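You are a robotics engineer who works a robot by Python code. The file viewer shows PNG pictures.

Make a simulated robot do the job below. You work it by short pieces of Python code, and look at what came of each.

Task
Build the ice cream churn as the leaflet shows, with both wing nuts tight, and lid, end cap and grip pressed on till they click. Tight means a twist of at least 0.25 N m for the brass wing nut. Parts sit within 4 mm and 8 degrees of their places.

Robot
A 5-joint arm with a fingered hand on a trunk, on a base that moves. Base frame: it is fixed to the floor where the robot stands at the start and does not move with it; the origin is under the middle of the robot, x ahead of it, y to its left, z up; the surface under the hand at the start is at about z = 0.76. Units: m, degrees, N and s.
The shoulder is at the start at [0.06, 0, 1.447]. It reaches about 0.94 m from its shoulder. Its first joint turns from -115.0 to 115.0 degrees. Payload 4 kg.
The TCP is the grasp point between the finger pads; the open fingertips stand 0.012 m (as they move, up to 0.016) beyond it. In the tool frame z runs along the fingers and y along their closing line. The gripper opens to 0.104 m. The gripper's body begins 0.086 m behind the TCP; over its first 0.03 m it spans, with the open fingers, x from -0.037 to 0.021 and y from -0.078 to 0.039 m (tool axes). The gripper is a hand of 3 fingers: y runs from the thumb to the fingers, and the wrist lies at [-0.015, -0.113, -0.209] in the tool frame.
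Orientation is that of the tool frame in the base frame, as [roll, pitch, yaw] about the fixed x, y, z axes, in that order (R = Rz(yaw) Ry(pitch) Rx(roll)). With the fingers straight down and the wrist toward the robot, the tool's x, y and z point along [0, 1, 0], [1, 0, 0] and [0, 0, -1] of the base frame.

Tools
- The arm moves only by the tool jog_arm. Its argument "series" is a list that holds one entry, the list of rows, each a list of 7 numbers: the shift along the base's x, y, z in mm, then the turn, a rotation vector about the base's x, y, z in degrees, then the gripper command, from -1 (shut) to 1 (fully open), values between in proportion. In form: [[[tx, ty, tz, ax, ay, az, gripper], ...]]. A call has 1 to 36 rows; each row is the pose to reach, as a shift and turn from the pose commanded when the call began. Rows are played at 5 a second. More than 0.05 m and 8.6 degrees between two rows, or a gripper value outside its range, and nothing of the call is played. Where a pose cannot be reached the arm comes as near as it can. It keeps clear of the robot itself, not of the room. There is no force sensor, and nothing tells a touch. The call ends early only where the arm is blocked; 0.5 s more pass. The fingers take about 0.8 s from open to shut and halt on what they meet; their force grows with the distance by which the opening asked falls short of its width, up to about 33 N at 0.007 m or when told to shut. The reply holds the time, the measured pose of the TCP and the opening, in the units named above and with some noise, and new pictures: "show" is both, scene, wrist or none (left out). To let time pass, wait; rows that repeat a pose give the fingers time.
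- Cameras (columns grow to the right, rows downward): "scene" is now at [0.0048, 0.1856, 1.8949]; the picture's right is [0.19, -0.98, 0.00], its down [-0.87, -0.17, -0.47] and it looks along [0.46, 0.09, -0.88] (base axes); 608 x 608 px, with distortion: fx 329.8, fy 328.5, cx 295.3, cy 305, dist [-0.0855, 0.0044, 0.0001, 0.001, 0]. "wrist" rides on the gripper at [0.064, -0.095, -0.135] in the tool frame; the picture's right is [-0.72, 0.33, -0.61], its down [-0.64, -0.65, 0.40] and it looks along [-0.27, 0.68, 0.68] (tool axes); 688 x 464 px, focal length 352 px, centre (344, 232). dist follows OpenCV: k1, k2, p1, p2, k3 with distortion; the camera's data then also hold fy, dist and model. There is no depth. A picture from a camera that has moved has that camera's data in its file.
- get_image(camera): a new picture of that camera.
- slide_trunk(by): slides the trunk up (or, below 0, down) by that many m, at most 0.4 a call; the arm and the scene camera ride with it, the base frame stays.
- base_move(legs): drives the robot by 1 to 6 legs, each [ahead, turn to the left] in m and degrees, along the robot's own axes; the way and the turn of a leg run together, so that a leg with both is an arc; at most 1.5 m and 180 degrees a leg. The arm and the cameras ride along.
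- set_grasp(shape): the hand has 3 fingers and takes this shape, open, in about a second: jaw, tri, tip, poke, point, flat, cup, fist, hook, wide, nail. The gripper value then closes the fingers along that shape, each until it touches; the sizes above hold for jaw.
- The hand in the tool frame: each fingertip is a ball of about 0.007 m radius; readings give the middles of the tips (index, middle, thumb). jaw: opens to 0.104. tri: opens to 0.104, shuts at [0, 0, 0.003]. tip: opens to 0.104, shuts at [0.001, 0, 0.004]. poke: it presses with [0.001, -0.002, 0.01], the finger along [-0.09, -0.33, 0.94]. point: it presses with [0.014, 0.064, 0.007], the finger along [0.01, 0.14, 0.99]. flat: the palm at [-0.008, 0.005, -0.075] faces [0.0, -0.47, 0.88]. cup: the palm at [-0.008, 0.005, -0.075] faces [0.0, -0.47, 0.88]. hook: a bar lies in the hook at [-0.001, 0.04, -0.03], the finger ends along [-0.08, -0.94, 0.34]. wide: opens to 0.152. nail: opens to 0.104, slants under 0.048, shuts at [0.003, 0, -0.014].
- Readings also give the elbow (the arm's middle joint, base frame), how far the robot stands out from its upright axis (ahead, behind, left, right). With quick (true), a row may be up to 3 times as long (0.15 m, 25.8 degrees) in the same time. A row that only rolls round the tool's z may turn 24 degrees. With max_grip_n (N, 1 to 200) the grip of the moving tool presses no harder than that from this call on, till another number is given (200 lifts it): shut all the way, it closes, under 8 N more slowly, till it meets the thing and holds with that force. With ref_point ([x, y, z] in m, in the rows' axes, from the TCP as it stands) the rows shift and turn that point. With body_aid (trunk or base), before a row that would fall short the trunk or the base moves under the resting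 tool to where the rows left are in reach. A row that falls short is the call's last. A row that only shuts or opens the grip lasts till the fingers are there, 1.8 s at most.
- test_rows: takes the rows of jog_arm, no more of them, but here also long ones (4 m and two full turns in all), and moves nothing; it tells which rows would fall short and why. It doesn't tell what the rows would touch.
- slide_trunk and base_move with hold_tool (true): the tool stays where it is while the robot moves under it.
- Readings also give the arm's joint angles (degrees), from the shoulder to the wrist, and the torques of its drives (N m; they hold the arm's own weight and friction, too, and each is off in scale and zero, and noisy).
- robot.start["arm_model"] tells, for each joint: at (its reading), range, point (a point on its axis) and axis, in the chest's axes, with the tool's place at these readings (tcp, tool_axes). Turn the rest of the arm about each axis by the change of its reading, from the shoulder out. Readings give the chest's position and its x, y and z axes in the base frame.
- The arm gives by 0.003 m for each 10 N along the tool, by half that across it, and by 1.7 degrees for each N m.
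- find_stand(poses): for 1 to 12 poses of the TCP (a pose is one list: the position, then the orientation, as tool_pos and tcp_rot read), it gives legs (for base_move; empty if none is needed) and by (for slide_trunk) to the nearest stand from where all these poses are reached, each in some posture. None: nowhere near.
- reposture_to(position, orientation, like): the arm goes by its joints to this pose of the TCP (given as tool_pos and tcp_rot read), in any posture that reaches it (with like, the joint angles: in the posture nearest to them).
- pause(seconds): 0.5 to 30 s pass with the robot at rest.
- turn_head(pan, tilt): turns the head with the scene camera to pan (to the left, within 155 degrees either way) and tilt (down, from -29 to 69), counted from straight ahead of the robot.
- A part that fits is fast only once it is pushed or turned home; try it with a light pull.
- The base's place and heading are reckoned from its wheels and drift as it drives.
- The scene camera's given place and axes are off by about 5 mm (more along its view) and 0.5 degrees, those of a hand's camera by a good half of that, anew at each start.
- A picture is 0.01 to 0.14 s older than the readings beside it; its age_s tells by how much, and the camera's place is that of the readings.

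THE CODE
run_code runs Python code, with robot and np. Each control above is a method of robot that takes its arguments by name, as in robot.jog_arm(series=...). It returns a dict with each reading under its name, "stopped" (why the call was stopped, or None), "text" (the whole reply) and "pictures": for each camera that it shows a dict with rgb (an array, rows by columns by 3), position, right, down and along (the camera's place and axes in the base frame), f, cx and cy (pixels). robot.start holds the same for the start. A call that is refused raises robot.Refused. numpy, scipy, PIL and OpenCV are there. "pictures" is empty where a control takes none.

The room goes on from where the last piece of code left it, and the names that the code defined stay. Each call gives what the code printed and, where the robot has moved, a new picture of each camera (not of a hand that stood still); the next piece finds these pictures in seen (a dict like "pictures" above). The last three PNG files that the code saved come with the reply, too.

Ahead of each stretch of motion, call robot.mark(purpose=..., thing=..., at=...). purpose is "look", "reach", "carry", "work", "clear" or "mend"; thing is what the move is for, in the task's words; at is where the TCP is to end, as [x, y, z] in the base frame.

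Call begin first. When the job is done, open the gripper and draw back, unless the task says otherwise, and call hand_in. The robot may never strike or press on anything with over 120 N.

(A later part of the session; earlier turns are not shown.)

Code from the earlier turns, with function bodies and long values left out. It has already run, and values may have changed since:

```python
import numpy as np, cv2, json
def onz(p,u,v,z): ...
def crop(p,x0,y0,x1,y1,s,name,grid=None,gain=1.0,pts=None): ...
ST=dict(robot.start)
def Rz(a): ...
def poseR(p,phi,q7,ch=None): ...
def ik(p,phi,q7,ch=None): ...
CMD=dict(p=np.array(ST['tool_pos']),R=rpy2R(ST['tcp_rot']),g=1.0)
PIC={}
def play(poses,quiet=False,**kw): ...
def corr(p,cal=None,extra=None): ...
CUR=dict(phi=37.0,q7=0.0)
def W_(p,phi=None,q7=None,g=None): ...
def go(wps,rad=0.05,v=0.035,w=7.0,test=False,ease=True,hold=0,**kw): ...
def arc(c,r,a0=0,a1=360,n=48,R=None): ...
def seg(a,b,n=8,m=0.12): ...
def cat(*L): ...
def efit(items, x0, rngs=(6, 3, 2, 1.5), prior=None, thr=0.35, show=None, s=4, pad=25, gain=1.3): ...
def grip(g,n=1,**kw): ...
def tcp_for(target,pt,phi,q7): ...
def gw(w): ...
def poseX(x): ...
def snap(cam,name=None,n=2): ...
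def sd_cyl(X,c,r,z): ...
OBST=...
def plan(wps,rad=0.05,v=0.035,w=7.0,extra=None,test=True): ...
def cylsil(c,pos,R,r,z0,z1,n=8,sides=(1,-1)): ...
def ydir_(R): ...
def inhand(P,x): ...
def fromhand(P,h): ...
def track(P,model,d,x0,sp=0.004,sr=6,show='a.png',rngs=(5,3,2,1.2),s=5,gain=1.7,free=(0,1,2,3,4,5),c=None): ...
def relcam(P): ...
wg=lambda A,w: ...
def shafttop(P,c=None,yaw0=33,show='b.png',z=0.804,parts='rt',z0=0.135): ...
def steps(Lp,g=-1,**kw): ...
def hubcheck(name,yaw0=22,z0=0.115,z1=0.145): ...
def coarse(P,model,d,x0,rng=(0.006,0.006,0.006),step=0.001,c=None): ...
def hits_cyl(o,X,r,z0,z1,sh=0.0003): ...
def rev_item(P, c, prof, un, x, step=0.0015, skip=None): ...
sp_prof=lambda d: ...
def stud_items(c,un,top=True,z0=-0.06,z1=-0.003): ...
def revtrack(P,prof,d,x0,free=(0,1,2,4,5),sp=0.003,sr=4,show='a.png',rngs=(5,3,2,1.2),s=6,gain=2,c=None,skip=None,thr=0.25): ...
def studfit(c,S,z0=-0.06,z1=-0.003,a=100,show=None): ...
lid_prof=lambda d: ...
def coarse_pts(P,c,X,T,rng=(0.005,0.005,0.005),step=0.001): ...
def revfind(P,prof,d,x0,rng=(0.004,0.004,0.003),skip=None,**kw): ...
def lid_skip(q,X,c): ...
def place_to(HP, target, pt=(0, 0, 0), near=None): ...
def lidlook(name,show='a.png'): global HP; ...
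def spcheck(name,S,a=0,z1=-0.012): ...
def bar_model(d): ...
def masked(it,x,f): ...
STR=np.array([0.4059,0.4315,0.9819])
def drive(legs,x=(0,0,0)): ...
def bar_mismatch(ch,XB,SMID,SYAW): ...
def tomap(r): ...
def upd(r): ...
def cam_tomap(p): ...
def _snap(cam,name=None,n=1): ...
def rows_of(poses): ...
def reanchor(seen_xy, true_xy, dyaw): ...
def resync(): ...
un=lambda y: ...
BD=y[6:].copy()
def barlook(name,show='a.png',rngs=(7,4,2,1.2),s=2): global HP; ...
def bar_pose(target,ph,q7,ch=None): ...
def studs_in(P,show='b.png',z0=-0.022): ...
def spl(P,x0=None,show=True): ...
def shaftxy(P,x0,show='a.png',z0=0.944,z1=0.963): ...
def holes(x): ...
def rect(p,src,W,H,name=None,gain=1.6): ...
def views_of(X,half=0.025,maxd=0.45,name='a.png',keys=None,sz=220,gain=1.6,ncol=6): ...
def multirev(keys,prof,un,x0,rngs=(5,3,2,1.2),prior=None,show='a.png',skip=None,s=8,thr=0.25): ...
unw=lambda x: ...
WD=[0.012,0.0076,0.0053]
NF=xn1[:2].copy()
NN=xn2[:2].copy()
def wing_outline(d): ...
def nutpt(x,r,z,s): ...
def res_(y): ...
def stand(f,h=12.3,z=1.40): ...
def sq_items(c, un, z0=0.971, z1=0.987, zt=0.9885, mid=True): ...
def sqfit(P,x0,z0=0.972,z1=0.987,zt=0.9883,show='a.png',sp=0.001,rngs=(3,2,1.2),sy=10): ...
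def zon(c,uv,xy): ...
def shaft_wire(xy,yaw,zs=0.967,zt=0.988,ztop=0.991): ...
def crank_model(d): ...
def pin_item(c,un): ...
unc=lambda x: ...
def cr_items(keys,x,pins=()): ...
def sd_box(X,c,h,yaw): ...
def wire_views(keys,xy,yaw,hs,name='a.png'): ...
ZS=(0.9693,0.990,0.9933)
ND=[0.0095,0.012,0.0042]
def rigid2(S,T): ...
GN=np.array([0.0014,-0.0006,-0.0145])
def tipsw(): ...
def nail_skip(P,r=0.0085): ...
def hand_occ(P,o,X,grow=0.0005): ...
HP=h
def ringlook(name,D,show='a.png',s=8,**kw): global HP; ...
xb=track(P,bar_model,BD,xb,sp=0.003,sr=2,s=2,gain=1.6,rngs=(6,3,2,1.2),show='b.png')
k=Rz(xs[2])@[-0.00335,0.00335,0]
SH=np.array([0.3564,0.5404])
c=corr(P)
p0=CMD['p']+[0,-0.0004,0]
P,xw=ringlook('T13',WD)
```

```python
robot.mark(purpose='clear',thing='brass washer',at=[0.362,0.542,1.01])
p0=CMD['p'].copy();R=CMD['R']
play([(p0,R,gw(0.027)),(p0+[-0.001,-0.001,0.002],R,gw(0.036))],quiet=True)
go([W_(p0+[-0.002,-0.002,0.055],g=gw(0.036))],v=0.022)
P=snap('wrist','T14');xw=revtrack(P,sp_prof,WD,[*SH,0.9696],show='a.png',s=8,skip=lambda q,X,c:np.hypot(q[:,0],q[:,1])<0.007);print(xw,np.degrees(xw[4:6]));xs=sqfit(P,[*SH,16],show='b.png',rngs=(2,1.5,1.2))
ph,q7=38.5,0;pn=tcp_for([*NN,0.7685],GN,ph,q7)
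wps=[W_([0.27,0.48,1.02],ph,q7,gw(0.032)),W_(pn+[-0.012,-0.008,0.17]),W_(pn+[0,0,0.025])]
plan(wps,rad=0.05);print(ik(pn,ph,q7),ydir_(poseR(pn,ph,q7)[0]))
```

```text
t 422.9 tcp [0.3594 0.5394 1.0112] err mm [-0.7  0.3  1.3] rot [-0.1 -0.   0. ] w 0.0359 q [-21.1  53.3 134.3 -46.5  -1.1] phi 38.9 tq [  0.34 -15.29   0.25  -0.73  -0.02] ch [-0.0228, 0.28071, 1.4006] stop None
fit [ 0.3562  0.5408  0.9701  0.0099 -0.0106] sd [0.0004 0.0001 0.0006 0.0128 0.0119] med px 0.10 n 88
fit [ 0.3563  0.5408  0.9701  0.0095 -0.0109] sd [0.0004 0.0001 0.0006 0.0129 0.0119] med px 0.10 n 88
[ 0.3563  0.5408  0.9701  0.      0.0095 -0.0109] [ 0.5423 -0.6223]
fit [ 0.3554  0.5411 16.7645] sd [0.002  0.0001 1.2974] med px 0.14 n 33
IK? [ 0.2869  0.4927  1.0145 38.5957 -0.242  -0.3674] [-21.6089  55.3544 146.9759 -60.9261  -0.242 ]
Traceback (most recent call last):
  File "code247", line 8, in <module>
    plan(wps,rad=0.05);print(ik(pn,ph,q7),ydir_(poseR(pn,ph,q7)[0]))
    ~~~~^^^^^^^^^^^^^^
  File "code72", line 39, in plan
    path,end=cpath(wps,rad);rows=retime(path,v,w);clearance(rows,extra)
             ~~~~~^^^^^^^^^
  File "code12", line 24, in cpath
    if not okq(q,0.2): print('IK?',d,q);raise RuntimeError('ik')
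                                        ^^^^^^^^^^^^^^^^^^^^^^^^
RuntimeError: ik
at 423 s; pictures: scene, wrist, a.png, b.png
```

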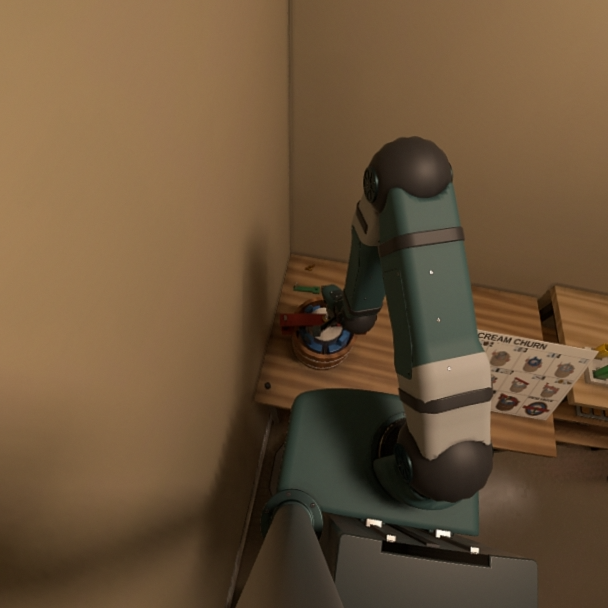

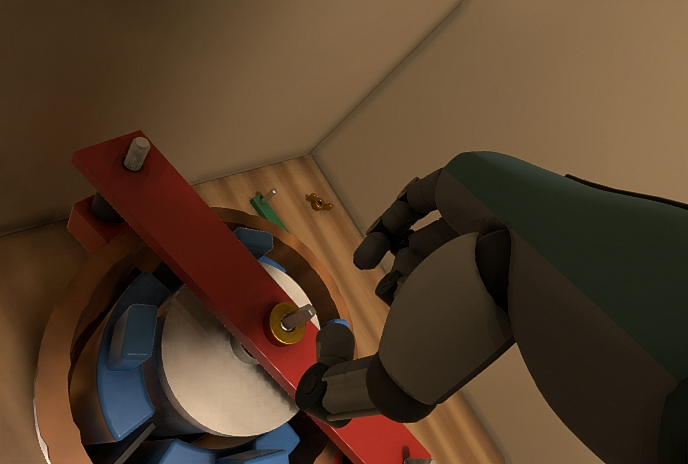

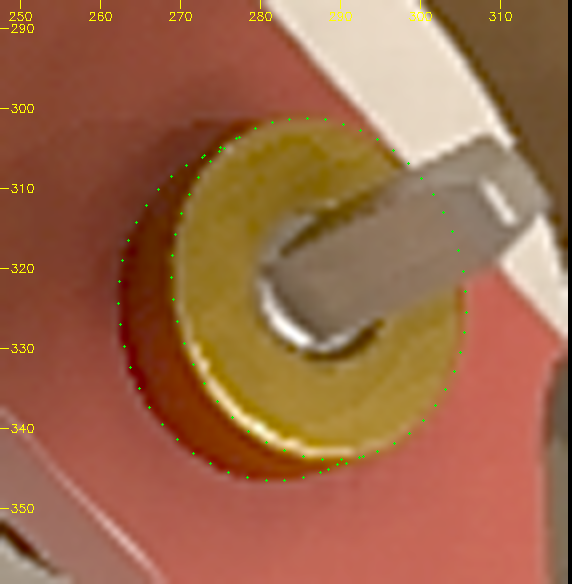

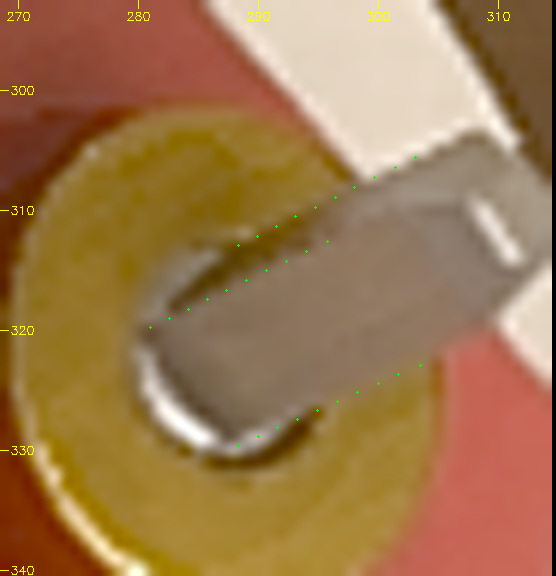

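```python
OBST['washer']=lambda X:sd_cyl(X,SH,0.012,0.97)
wps=[W_([0.305,0.505,0.998],ph-3,q7,gw(0.032)),W_([0.225,0.478,0.955],ph-6),W_(pn+[-0.008,-0.005,0.135],ph),W_(pn+[0,0,0.025])]
rows=plan(wps,rad=0.04);print(ik(pn,ph,q7),ydir_(poseR(pn,ph,q7)[0]))
```

```text
{'table': (7, 11, 8), 'tub': (31, 11, 3), 'shaft': (6, 0, 0), 'can': (50, 3, 0), 'tabs': (28, 3, 0), 'lid': (43, 3, 0), 'bar': (28, 1, 0), 'washer': (21, 1, 0)}
12 rows; every row is in reach
[-31.9334 108.4316 110.9993 -77.9308   0.    ] 45.803857500643154
at 423 s; pictures: scene, wrist
```

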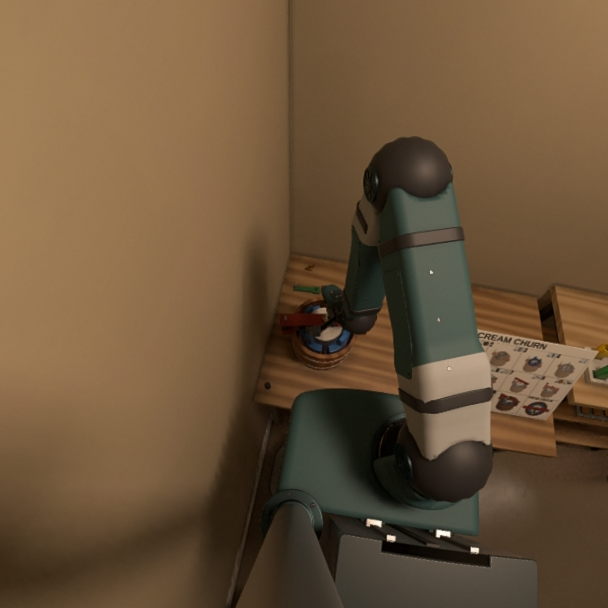

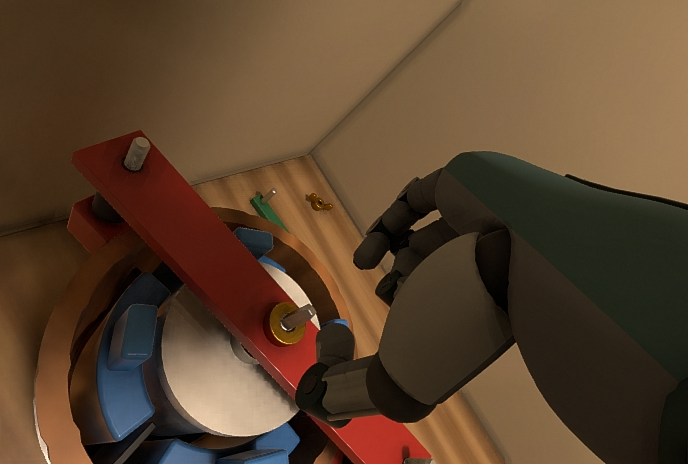

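```python
robot.mark(purpose='reach',thing='wing nut',at=pn.tolist())
go(wps,rad=0.04)
P=snap('wrist','U1');x=revfind(P,sp_prof,ND,[*NN,0.7727],rng=(0.004,0.004,0.002),free=(0,1,2),show='a.png',s=8);print(x,ST['fingertips'])
crop(P,270,255,400,380,7,'b.png',grid=10,gain=1.7);
```

```text
t 425.8 tcp [0.1865 0.4744 0.7782] err mm [-0.3  1.9 -0.8] rot [-0.1  0.   0.3] w 0.0328 q [-32.2 104.8 116.1 -79.3   0. ] phi 38.4 tq [  0.82 -11.7    4.23  -0.8   -0.06] ch [-0.0227, 0.28081, 1.4006] stop None
fit [0.1856 0.4711 0.7712] sd [0.0005 0.0001 0.0007] med px 0.09 n 58
fit [0.1856 0.4711 0.7712] sd [0.0005 0.0001 0.0007] med px 0.09 n 58
[0.1856 0.4711 0.7712 0.     0.     0.    ] [[0.0021, 0.0238, -0.0141], [-0.009, -0.0041, -0.0466], [0.0021, -0.0243, -0.0151]]
at 426 s; pictures: scene, wrist, a.png, b.png
```

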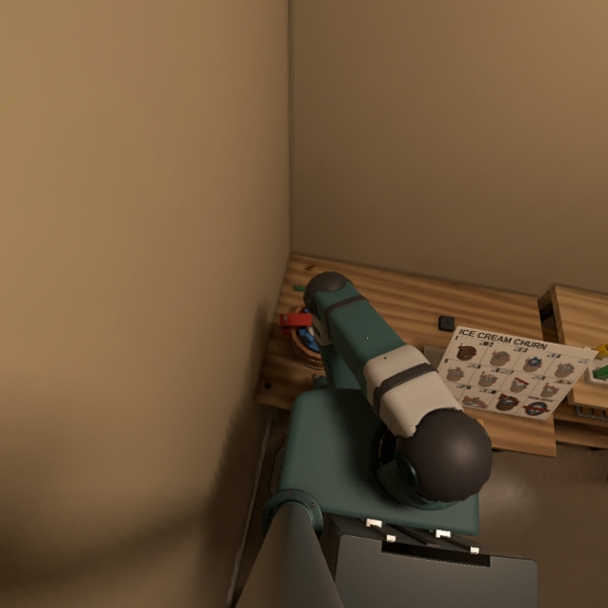

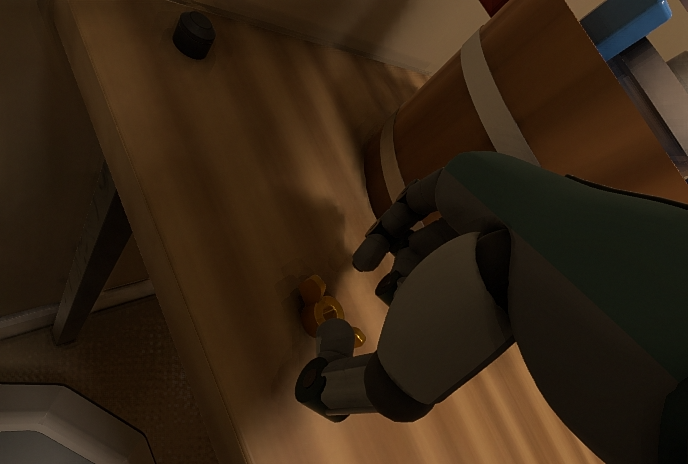

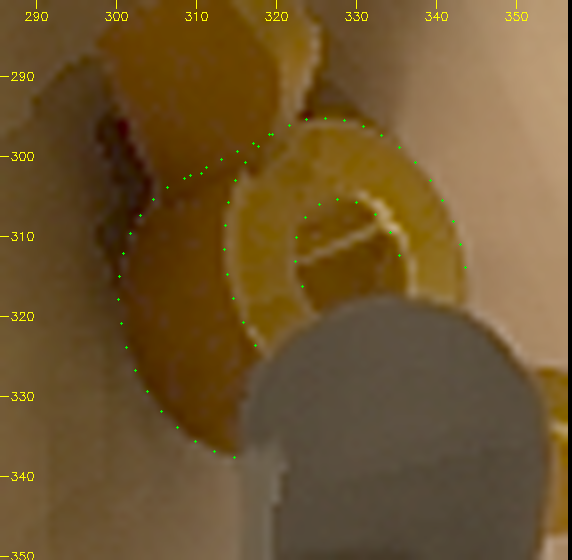

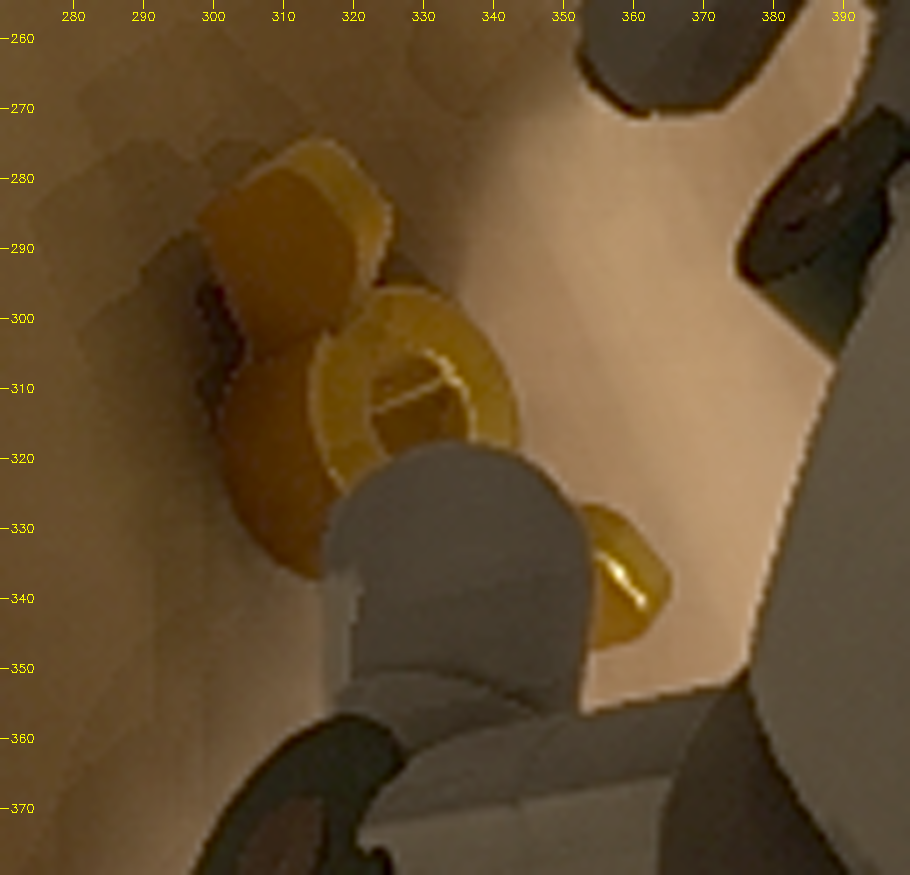

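```python
NN=np.array([0.1852,0.4711]);GN=np.array([0.0022,-0.001,-0.0145]);pn=tcp_for([*NN,0.7682],GN,ph,q7)+[0.0003,-0.0010,0]
steps([pn+[0,0,z] for z in(0.016,0.008,0.003,0.001,0)],g=gw(0.032))
P=snap('wrist','U2');x=revfind(P,sp_prof,ND,[*NN,0.7717],rng=(0.002,0.002,0.001),free=(0,1,2),show='a.png',s=8);h=inhand(P,x);print(x,h[0],ST['fingertips'],tipsw())
```

```text
t 427.1 tcp [0.1874 0.4701 0.7541] err mm [-0.6  0.5  0.4] rot [-0.1  0.1  0.2] w 0.0328 q [-31.4 108.5 111.3 -78.2   0. ] phi 38.4 tq [ -0.16 -11.42   4.17  -0.67   0.06] ch [-0.0227, 0.28081, 1.4006] stop None
fit [0.1854 0.4694 0.7719] sd [0.0006 0.0001 0.0006] med px 0.33 n 81
fit [0.1854 0.4694 0.7719] sd [0.0006 0.0001 0.0006] med px 0.34 n 82
[0.1854 0.4694 0.7719 0.     0.     0.    ] [ 0.0009 -0.0012 -0.0176] [[0.0021, 0.0238, -0.0141], [-0.009, -0.0041, -0.0466], [0.0021, -0.0243, -0.0151]] [[0.2024, 0.4882, 0.7688], [0.1685, 0.454, 0.7686]]
at 427 s; pictures: scene, wrist, a.png
```

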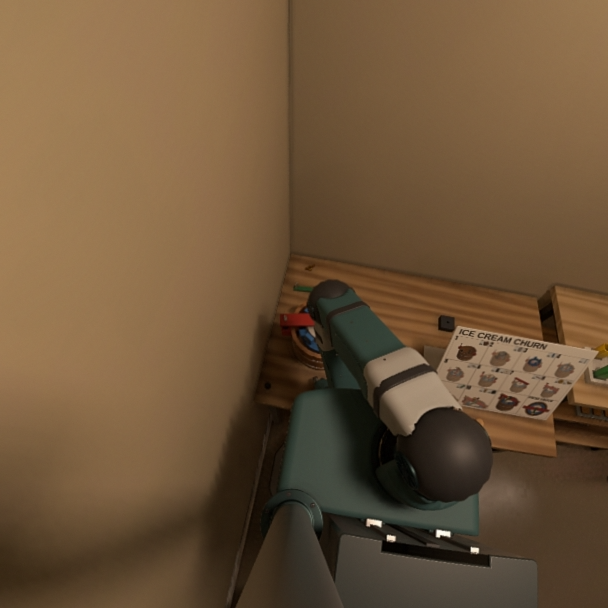

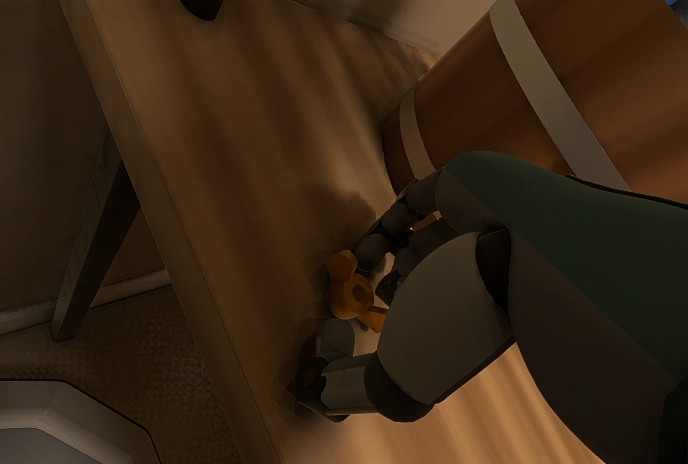

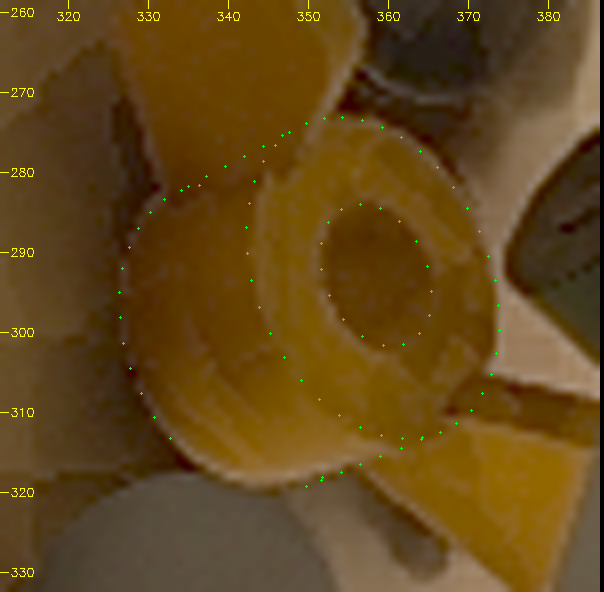

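```python
steps([CMD['p']+[0.0007,-0.0007,-0.0002]],g=gw(0.028),quiet=True)
grip(-1,max_grip_n=6);print(ST['fingertips'])
robot.mark(purpose='carry',thing='wing nut',at=[*STR[:2],0.975])
p0=CMD['p'].copy();steps([p0+[0,0,z] for z in(0.004,0.011,0.020)]);print(ST['fingertips'])
P=snap('wrist','U3');ft=np.array(ST['fingertips']);x=revfind(P,sp_prof,ND,fromhand(P,(np.array([0.0018,(ft[0,1]+ft[2,1])/2,h[0][2]]),h[1])),rng=(0.002,0.002,0.001),sp=0.002,sr=8,show='a.png',s=8);h=inhand(P,x);print(x,np.degrees(x[4:6]),h[0])
crop(P,300,235,420,360,7,'b.png',grid=10,gain=1.7);
```

```text
t 429.1 tcp [0.1881 0.4693 0.7549] err mm [-0.7  0.5  1.4] rot [-0.1  0.1 -0.1] w 0.0135 q [-31.  108.5 111.3 -78.2   0.1] phi 38.4 tq [  0.51 -11.51   4.53  -0.8    0.03] ch [-0.0227, 0.28081, 1.4006] stop None
[[0.0029, 0.0131, -0.0145], [-0.0086, -0.0036, -0.0507], [0.0027, -0.0152, -0.0142]]
t 430.2 tcp [0.1873 0.4688 0.7744] err mm [-1.4  0.   0.9] rot [-0.   0.1 -0. ] w 0.0127 q [-31.1 105.8 115.4 -79.6   0.1] phi 38.4 tq [  0.59 -12.24   4.79  -0.87  -0.01] ch [-0.0227, 0.28081, 1.4006] stop None
[[0.0028, 0.0126, -0.0134], [-0.0093, -0.003, -0.0577], [0.0027, -0.0152, -0.0142]]
fit [ 0.1864  0.4694  0.7901 -0.0119  0.0231] sd [0.0007 0.0002 0.0007 0.0139 0.0129] med px 0.18 n 67
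fit [ 0.1867  0.4695  0.7899 -0.0064  0.0162] sd [0.0007 0.0002 0.0007 0.0136 0.0128] med px 0.18 n 66
[ 0.1867  0.4695  0.7899 -0.4208 -0.0064  0.0162] [-0.3677  0.926 ] [ 0.001   0.     -0.0156]
at 430 s; pictures: scene, wrist, a.png, b.png
```

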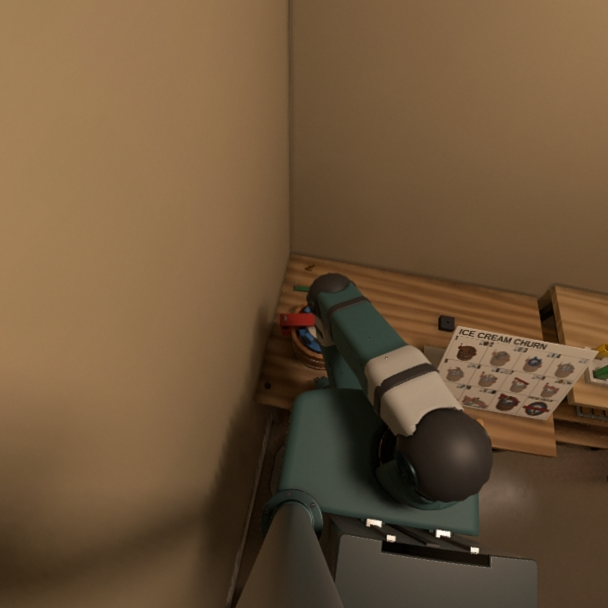

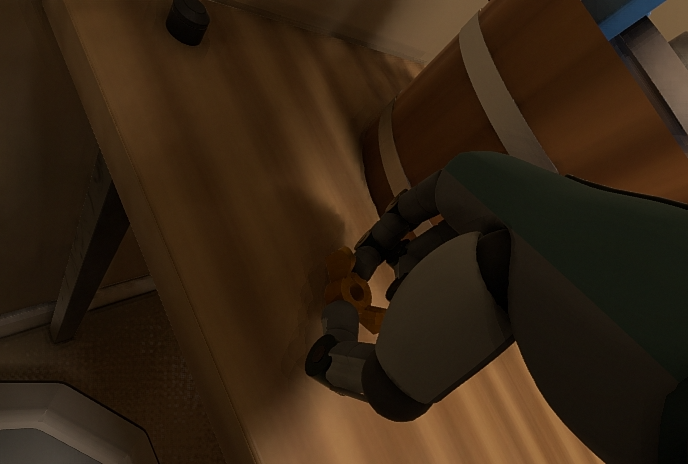

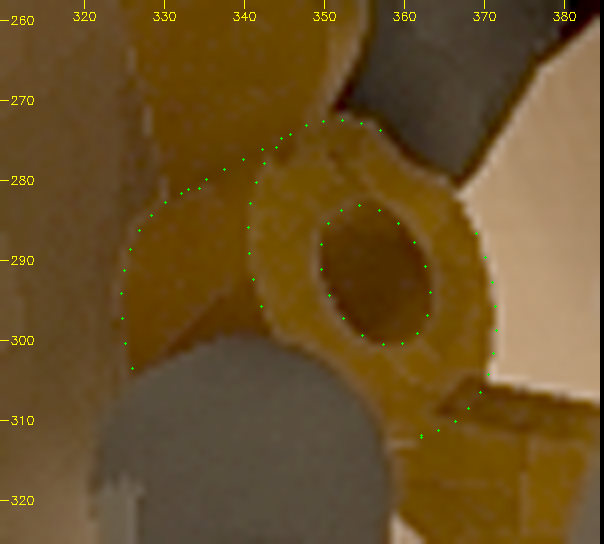

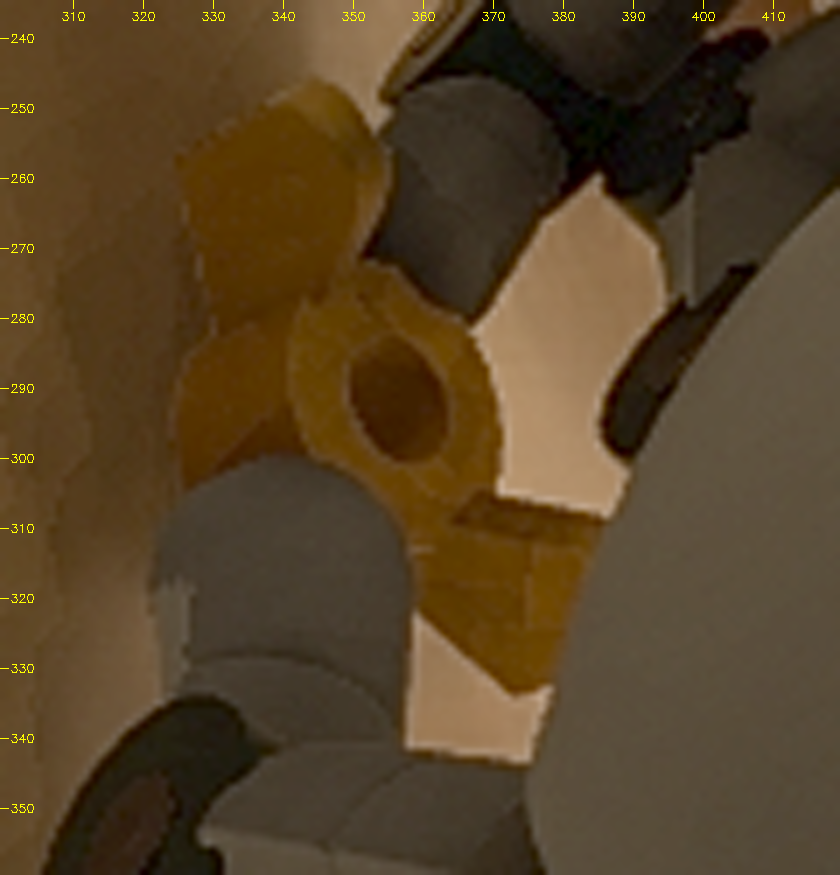

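```python
def hits_convex(o,q,A,b,eps=0.0003):
    # does the ray from o to each q pass through {A x<=b} (shrunk by eps) before q
    D=q-o;den=D@A.T;num=(b-eps)-A@o;t=num/np.where(np.abs(den)<1e-12,1e-12,den)
    t0=np.where(den<0,t,-np.inf).max(1);t1=np.where(den>0,t,np.inf).min(1);return (t0<t1)&(t0<1)&(t1>0)
def wing_poly(d): return np.array([[0.0085,d[3]],[d[4],d[5]],[d[6],d[7]],[d[8],d[9]],[0.0085,d[10]]])
def wing_planes(d,s):
    V=wing_poly(d);A=[];b=[]
    for i in range(5):
        e=V[(i+1)%5]-V[i];n=np.array([e[1],-e[0]])/np.linalg.norm(e);A.append([s*n[0],0,n[1]]);b.append(n@V[i])
    return np.array(A+[[0,1,0],[0,-1,0]]),np.array(b+[d[11],d[11]])
def nut_item(P,c,un,x,stud=None,skip=None):
    # origin: middle of the nut's underside, x along the wings
    def pts(x):
        pos,R,d=un(x);V=wing_poly(d);L=[arc(pos,d[0],n=40,R=R),arc(pos+R[:,2]*d[1],d[0],n=40,R=R),arc(pos+R[:,2]*d[1],d[2],n=18,R=R),cylsil(c,pos,R,d[0],0.0015,d[1]-0.0015,6)]
        for s in(1,-1):
            for t in(1,-1):
                W=[pos+R@[s*v[0],t*d[11],v[1]] for v in V];L+=[seg(W[i],W[i+1],n,0.2) for i,n in enumerate((7,7,4,4))]
        return cat(*L)
    pos,R,d=un(x);X=pts(x)[0];q=(X-pos)@R;o=R.T@(c['position']-pos)
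    ok=~hits_cyl(o,q,d[0],0,d[1])&~hand_occ(P,c['position'],X)
    for s in(1,-1): ok&=~hits_convex(o,q,*wing_planes(d,s))
    if stud is not None and stud-pos[2]>d[1]: ok&=~hits_cyl(o,q,0.005,d[1]-0.002,stud-pos[2]+0.001)
    if skip is not None: ok&=~skip(q,X,c)
    return (c,lambda x:tuple(a[ok] for a in pts(x)))
d0=np.array([0.0095,0.012,0.0042,0.002,0.0207,0.0075,0.0207,0.019,0.0134,0.0206,0.012,0.002])
obs=[('N2',[*NF,0.760,-39]),('U1',[0.1856,0.4711,0.7595,120]),('U2',[0.1854,0.4694,0.7599,120]),('T1',[0.1753,0.4853,0.760,122.5]),('Q1',[0.1852,0.4727,0.76,120])]
y0=np.r_[d0,np.concatenate([o for k,o in obs])];y=y0.copy()
uns=[(lambda y,i=i:(y[12+4*i:15+4*i],Rz(y[15+4*i]),y[:12])) for i in range(len(obs))]
sd=np.r_[[0.001]*3,[0.003]*8,0.0005,np.tile([0.002,0.002,0.0005,4],len(obs))]
for k in range(3): y=efit([nut_item(PIC[n],corr(PIC[n]),uns[i],y) for i,(n,o) in enumerate(obs)],y,rngs=(3,2,1.2) if k<2 else (1.5,1.2),thr=0.15,prior=lambda y:(y-y0)/sd*0.5,show='a.png',s=5,pad=6,gain=1.7)
```

```text
fit [  0.0095   0.0118   0.0042   0.0022   0.021    0.0082   0.021    0.0202   0.0128   0.0208   0.0126   0.0021   0.6276   0.6992   0.7597 -38.9874   0.1849
   0.471    0.7602 119.7654   0.1853   0.4693   0.7602 115.9081   0.1752   0.4854   0.7599 122.4171   0.1849   0.4729   0.76   119.7769] sd [0.     0.0001 0.     0.0003 0.0001 0.0003 0.0001 0.0002 0.0002 0.0002 0.0004 0.     0.0004 0.0007 0.0005 0.5565 0.0005 0.0001 0.0007 0.2935 0.0004 0.0001
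 0.0005 0.5469 0.0003 0.0001 0.0005 0.4143 0.0001 0.0002 0.0005 0.1762] med px 0.16 n 681
fit [  0.0095   0.0118   0.0042   0.0021   0.021    0.0082   0.0209   0.0202   0.0127   0.0207   0.0127   0.0021   0.6277   0.6993   0.7597 -39.0196   0.1851
   0.4711   0.76   119.8221   0.1854   0.4693   0.7601 115.9119   0.1752   0.4854   0.7599 122.5203   0.1849   0.4729   0.76   119.7999] sd [0.     0.0001 0.     0.0003 0.0001 0.0003 0.0001 0.0002 0.0002 0.0002 0.0004 0.     0.0004 0.0007 0.0005 0.575  0.0005 0.0001 0.0006 0.2846 0.0004 0.0001
 0.0004 0.5475 0.0003 0.0001 0.0005 0.4154 0.0001 0.0002 0.0005 0.1735] med px 0.16 n 678
fit [  0.0095   0.0118   0.0042   0.0022   0.021    0.0083   0.0209   0.0203   0.0128   0.0208   0.0126   0.0021   0.6276   0.6992   0.7597 -39.05     0.1852
   0.4711   0.7599 119.8237   0.1854   0.4693   0.7601 115.8525   0.1752   0.4854   0.7599 122.4594   0.1849   0.4728   0.76   119.7691] sd [0.     0.0001 0.     0.0003 0.0001 0.0003 0.0001 0.0002 0.0002 0.0002 0.0004 0.     0.0004 0.0006 0.0005 0.5703 0.0004 0.0001 0.0006 0.284  0.0004 0.0001
 0.0004 0.5339 0.0003 0.0001 0.0005 0.4147 0.0001 0.0002 0.0005 0.1758] med px 0.16 n 677
at 430 s; pictures: a.png
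```

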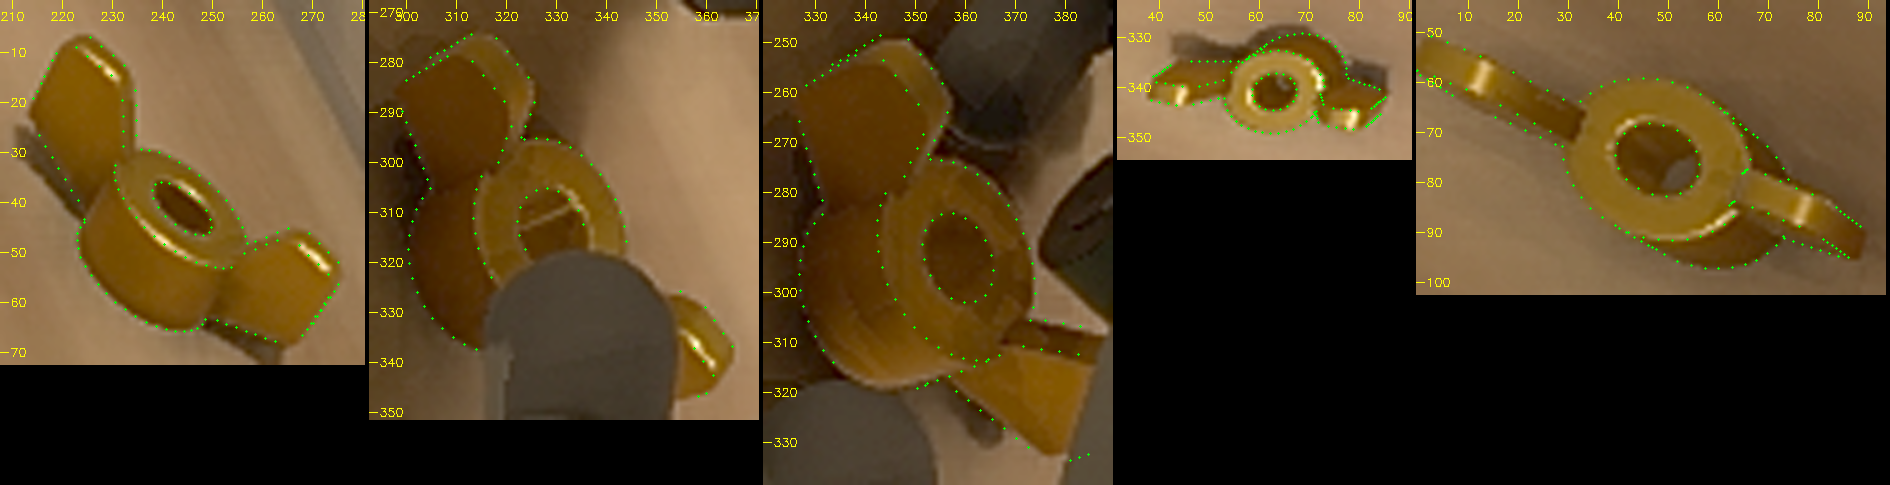

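```python
NUT=y[:12].copy()
def nuttrack(P,x0,free=(0,1,2,3,4,5),sp=0.002,sr=6,sy=10,show='a.png',rngs=(3,2,1.2),s=7,stud=None,gain=1.9,skip=None,extra=None,thr=0.15):
    c=corr(P);x0=np.array(x0,float);free=list(free);sd=np.array([sp,sp,sp,sy,np.radians(sr),np.radians(sr)])[free]
    def full(y): x=x0.copy();x[free]=y;return x
    un=lambda y:(*poseX(full(y)),NUT);y=x0[free]
    for k in range(2): y=efit([nut_item(P,c,un,y,stud,skip)],y,rngs=rngs if k==0 else (1.5,1.2),thr=thr,prior=lambda y:np.r_[(y-x0[free])/sd*0.5,extra(full(y)) if extra else []],show=show if k else None,s=s,pad=10,gain=gain)
    return full(y)
def nutlook(name,stud=None,show='a.png',**kw):
    global HP
    P=snap('wrist',name);ft=np.array(P['st']['fingertips']);ym=(ft[0,1]+ft[2,1])/2
    def ex(x): h=inhand(P,x);return [((h[0]+h[1][:,2]*0.008)[1]-ym)/0.0004]
    x=nuttrack(P,fromhand(P,HP),show=show,stud=stud,extra=ex,**kw);h=inhand(P,x)
    print('nut',np.round(x[:3],4),'yaw %.1f'%x[3],'tilt',np.round(np.degrees(x[4:6]),1),'slip',np.round((h[0]-HP[0])*1e3,1),ST['fingertips']);HP=h;return P,x
P=PIC['U3'];HP=inhand(P,[0.1858,0.4694,0.7793,116,0,0]);P,x=nutlook('U3b')
pt,ph,q7=place_to(HP,[STR[0]-0.0003,STR[1]-0.001,STR[2]+0.008]);print(pt,ph,q7)
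wps=[W_([0.185,0.455,0.88],CUR['phi'],0,-1),W_([0.27,0.40,0.965],ph,q7),W_(pt+[-0.035,-0.012,0.03]),W_(pt+[0,0,0.02]),W_(pt)]
ex=np.array([[*(HP[0]+HP[1]@[s*0.012,0,0.012]),0.013] for s in(1,-1)])
rows=plan(wps,rad=0.04,extra=ex)
```

```text
fit [  0.1848   0.4697   0.7797 113.913    0.0397   0.0244] sd [0.0002 0.0001 0.0002 0.5417 0.0108 0.0091] med px 0.21 n 110
fit [  0.1848   0.4697   0.7797 113.6909   0.0397   0.0235] sd [0.0002 0.0001 0.0002 0.5721 0.0105 0.0086] med px 0.23 n 112
nut [0.1848 0.4697 0.7797] yaw 113.7 tilt [2.3 1.3] slip [ 0.9 -0.5 -0.4] [[0.0028, 0.0126, -0.0134], [-0.0093, -0.003, -0.0577], [0.0027, -0.0152, -0.0142]]
[0.408  0.4285 0.9846] 37.806869569137085 -4.117330685004653
{'table': (16, 0, 8), 'tub': (36, 0, 7), 'stud R': (-5, 12, 8), 'tabs': (59, 12, 8), 'bar': (12, 12, 8)}
13 rows; every row is in reach
at 430 s; pictures: scene, wrist, a.png
```

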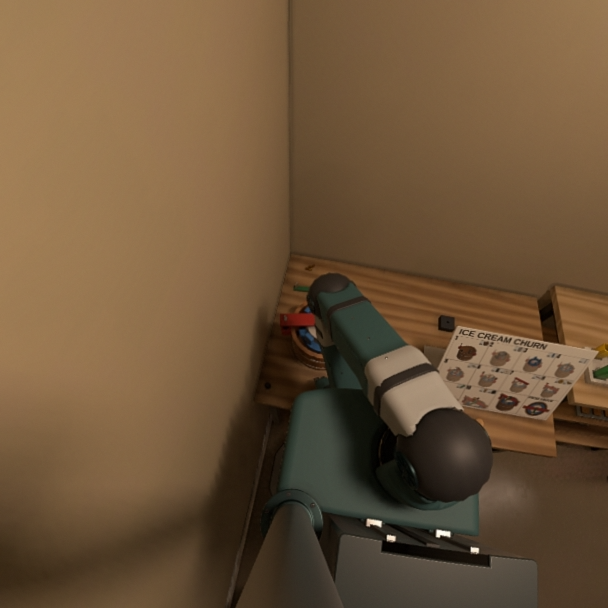

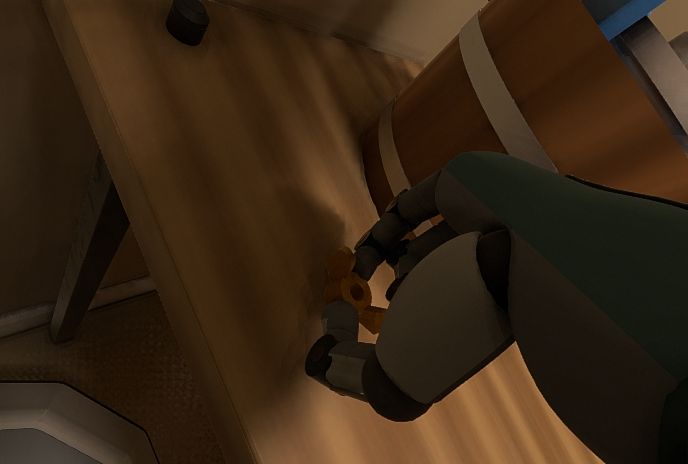

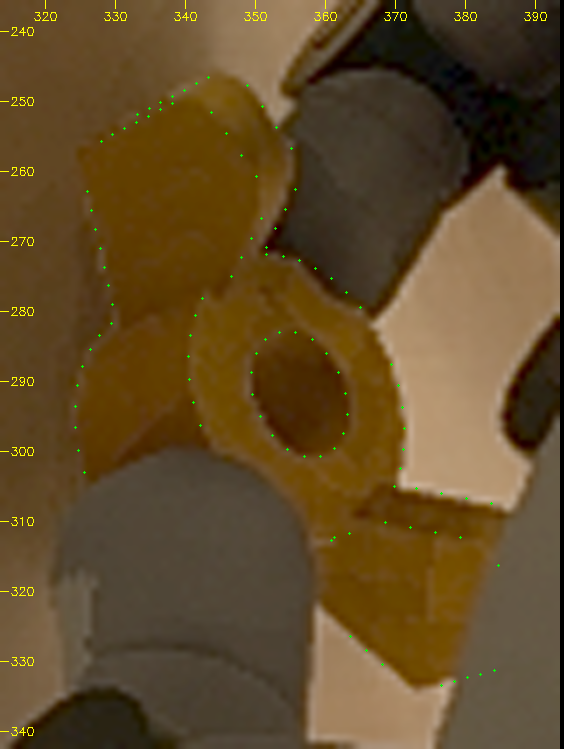

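```python
ph,q7=38.1,-2.2;pt=tcp_for([STR[0]-0.0003,STR[1]-0.001,STR[2]+0.008],HP[0],ph,q7)
wps=[W_([0.185,0.455,0.88],CUR['phi'],0,-1),W_([0.27,0.40,0.965],ph,q7),W_(pt+[-0.035,-0.012,0.03]),W_(pt+[0,0,0.02]),W_(pt)]
go(wps,rad=0.04,v=0.03)
P,xn=nutlook('U4')
xb=track(P,bar_model,BD,xb,sp=0.003,sr=2,s=3,gain=1.6,rngs=(6,3,2,1.2),show='b.png');print(xb,holes(xb)[2])
c=corr(P);sR=studfit(c,np.r_[holes(xb)[2][:2],STR[2]],z0=-0.018,z1=-0.006,a=0,show='c.png');print(sR)
```

```text
t 433.5 tcp [0.4074 0.4293 0.9852] err mm [-0.5  0.7  0.6] rot [ 0.1  0.1 -0. ] w 0.0128 q [ -3.9  58.1 132.8 -48.9  -2.1] phi 38.0 tq [  0.04 -15.11   1.3   -0.84   0.06] ch [-0.0227, 0.28071, 1.4006] stop None
fit [ 0.4049  0.4311  0.9906 88.501  -0.0027  0.0278] sd [0.0004 0.0001 0.0004 0.5887 0.0084 0.0114] med px 0.17 n 112
fit [ 0.4049  0.4311  0.9906 88.6174 -0.0036  0.0287] sd [0.0004 0.0001 0.0004 0.5649 0.0086 0.0118] med px 0.15 n 111
nut [0.4049 0.4311 0.9906] yaw 88.6 tilt [-0.2  1.6] slip [-0.3  0.1  0.2] [[0.0046, 0.0136, -0.0132], [-0.0093, -0.003, -0.0577], [0.0027, -0.0152, -0.0142]]
fit [  0.3553   0.5389   0.9637 -65.3688  -0.0022   0.0204] sd [0.0001 0.0002 0.0003 0.1284 0.0033 0.0042] med px 0.17 n 204
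fit [  0.3552   0.5388   0.9639 -65.4224  -0.0048   0.0224] sd [0.0001 0.0002 0.0003 0.1301 0.0033 0.0042] med px 0.18 n 204
[  0.3552   0.5388   0.9639 -65.4224  -0.0048   0.0224] [0.4052 0.429  0.9542]
fit [0.4049 0.4291] sd [0.001  0.0003] med px 0.46 n 42
[0.4049 0.4291 0.9819]
at 434 s; pictures: scene, wrist, a.png, b.png, c.png
```

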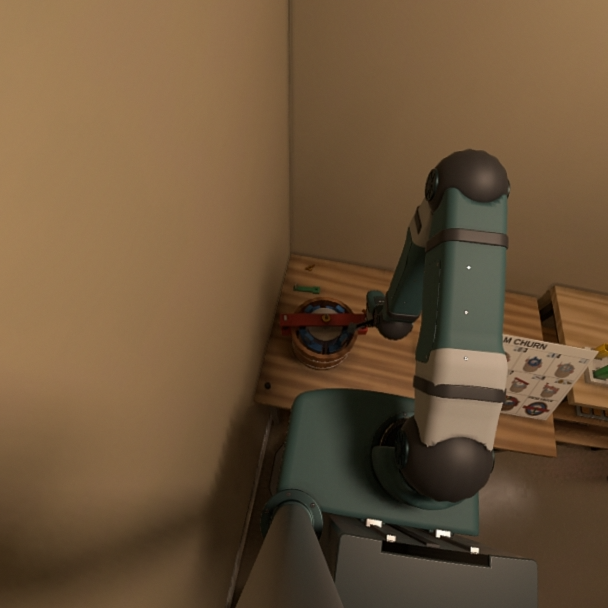

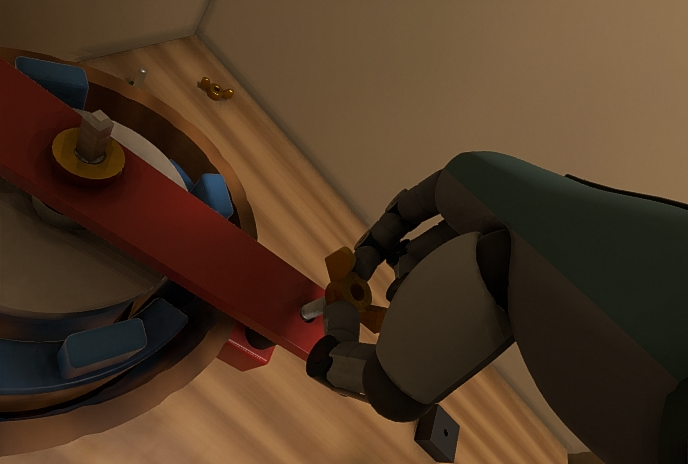

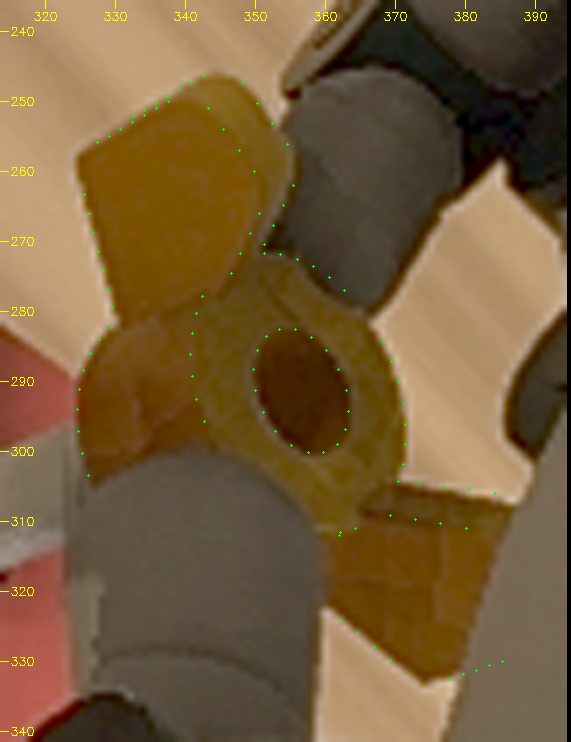

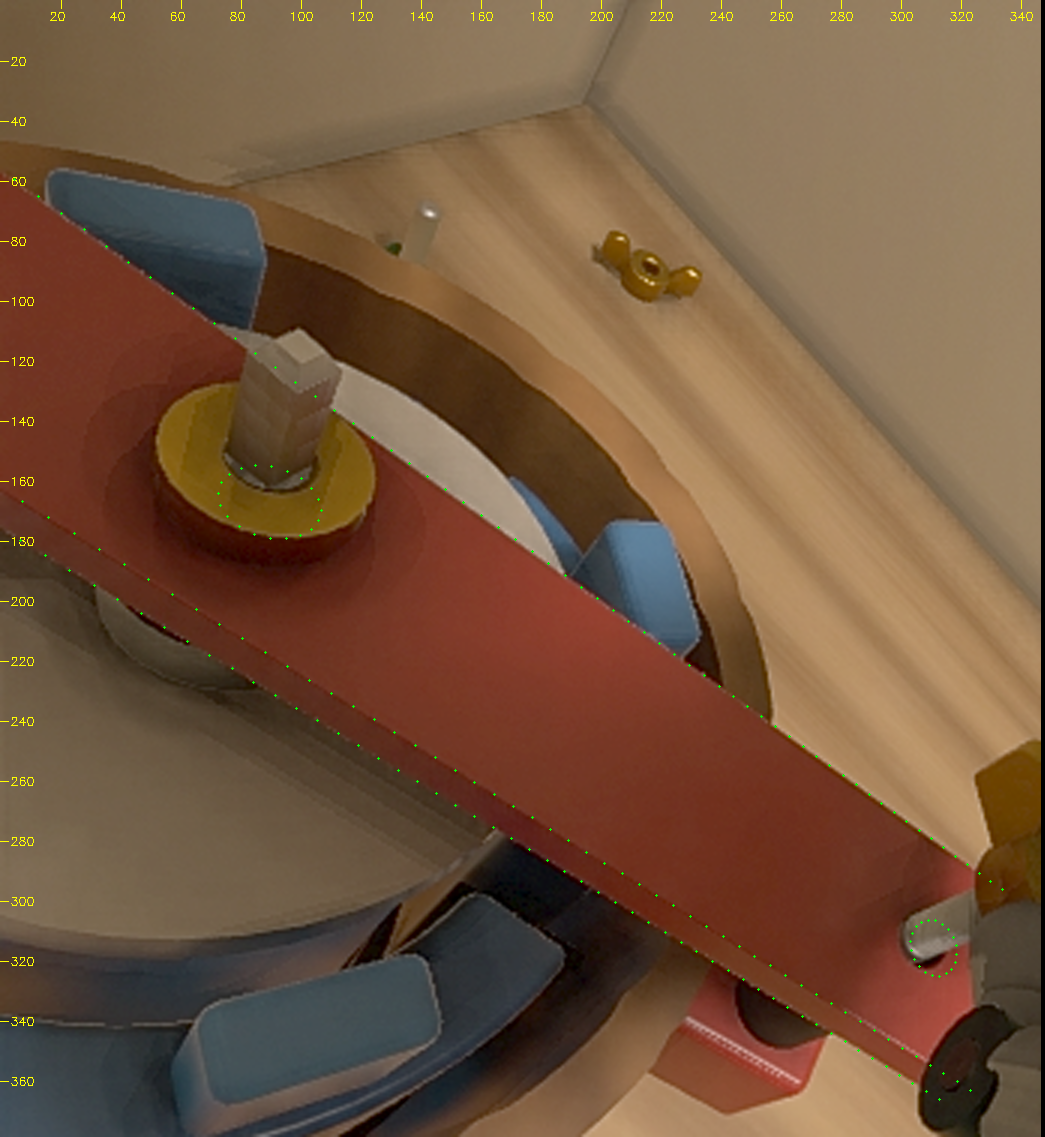

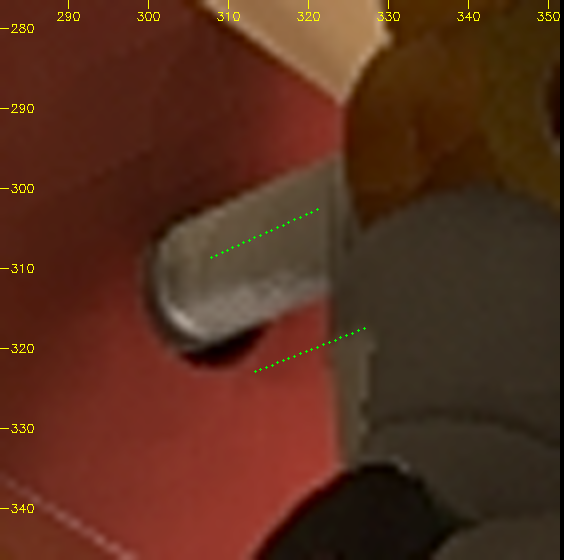

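```python
def studpos(P,S0,zb=0.9617,show='c.png',z1=0.976,rngs=(2.5,1.5,1.2)):
    c=corr(P);az=np.degrees(np.arctan2(*(c['position']-np.r_[S0[:2],0])[[1,0]]))
    def m(x):
        return cat(cylsil(c,np.r_[x[:2],0],np.eye(3),0.004,zb+0.004,z1,12),arc(np.r_[x[2:4],zb],0.005,az-100,az+100,n=16))
    x0=np.r_[S0[:2],S0[:2]];ok=~hand_occ(P,c['position'],m(x0)[0]) 
    return efit([(c,lambda x:tuple(a[ok] for a in m(x)))],x0,rngs=rngs,thr=0.12,prior=lambda x:np.r_[(x[:2]-x[2:4])/0.0007*0.5,(x[:2]-S0[:2])/0.003*0.5],show=show,s=14,pad=10,gain=2)
s0=onz(c,307.5,313,0.9617);print(s0);s=studpos(P,s0)
xb2=xb.copy();xb2[:2]+=s[2:4]-holes(xb)[2][:2];xb2[2]=0.9617;xb2[4:]=0
xb2=track(P,bar_model,BD,xb2,sp=0.002,sr=0.3,s=3,gain=1.6,rngs=(2,1.5,1.2),show=None);print(xb2,holes(xb2)[2])
xw=revfind(P,sp_prof,WD,[*SH,0.9696],rng=(0.003,0.003,0.002),free=(0,1,2),show='a.png',s=6,skip=lambda q,X,c:np.hypot(q[:,0],q[:,1])<0.007);print(xw)
```

```text
[0.4057 0.4309 0.9617]
fit [0.4066 0.4316 0.4067 0.4307] sd [0.0007 0.0002 0.0002 0.0001] med px 0.09 n 39
fit [  0.3556   0.5395   0.9627 -65.3922   0.0021   0.0107] sd [0.0002 0.0002 0.0004 0.1122 0.0031 0.0044] med px 0.20 n 204
fit [  0.3555   0.5392   0.9631 -65.3863   0.0003   0.0149] sd [0.0001 0.0002 0.0003 0.1076 0.0029 0.0043] med px 0.19 n 206
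[  0.3555   0.5392   0.9631 -65.3863   0.0003   0.0149] [0.4056 0.4295 0.9532]
fit [0.3555 0.5409 0.9714] sd [0.0002 0.0002 0.0004] med px 0.19 n 83
fit [0.3555 0.5409 0.9714] sd [0.0002 0.0002 0.0004] med px 0.19 n 83
[0.3555 0.5409 0.9714 0.     0.     0.    ]
at 434 s; pictures: c.png, a.png
```

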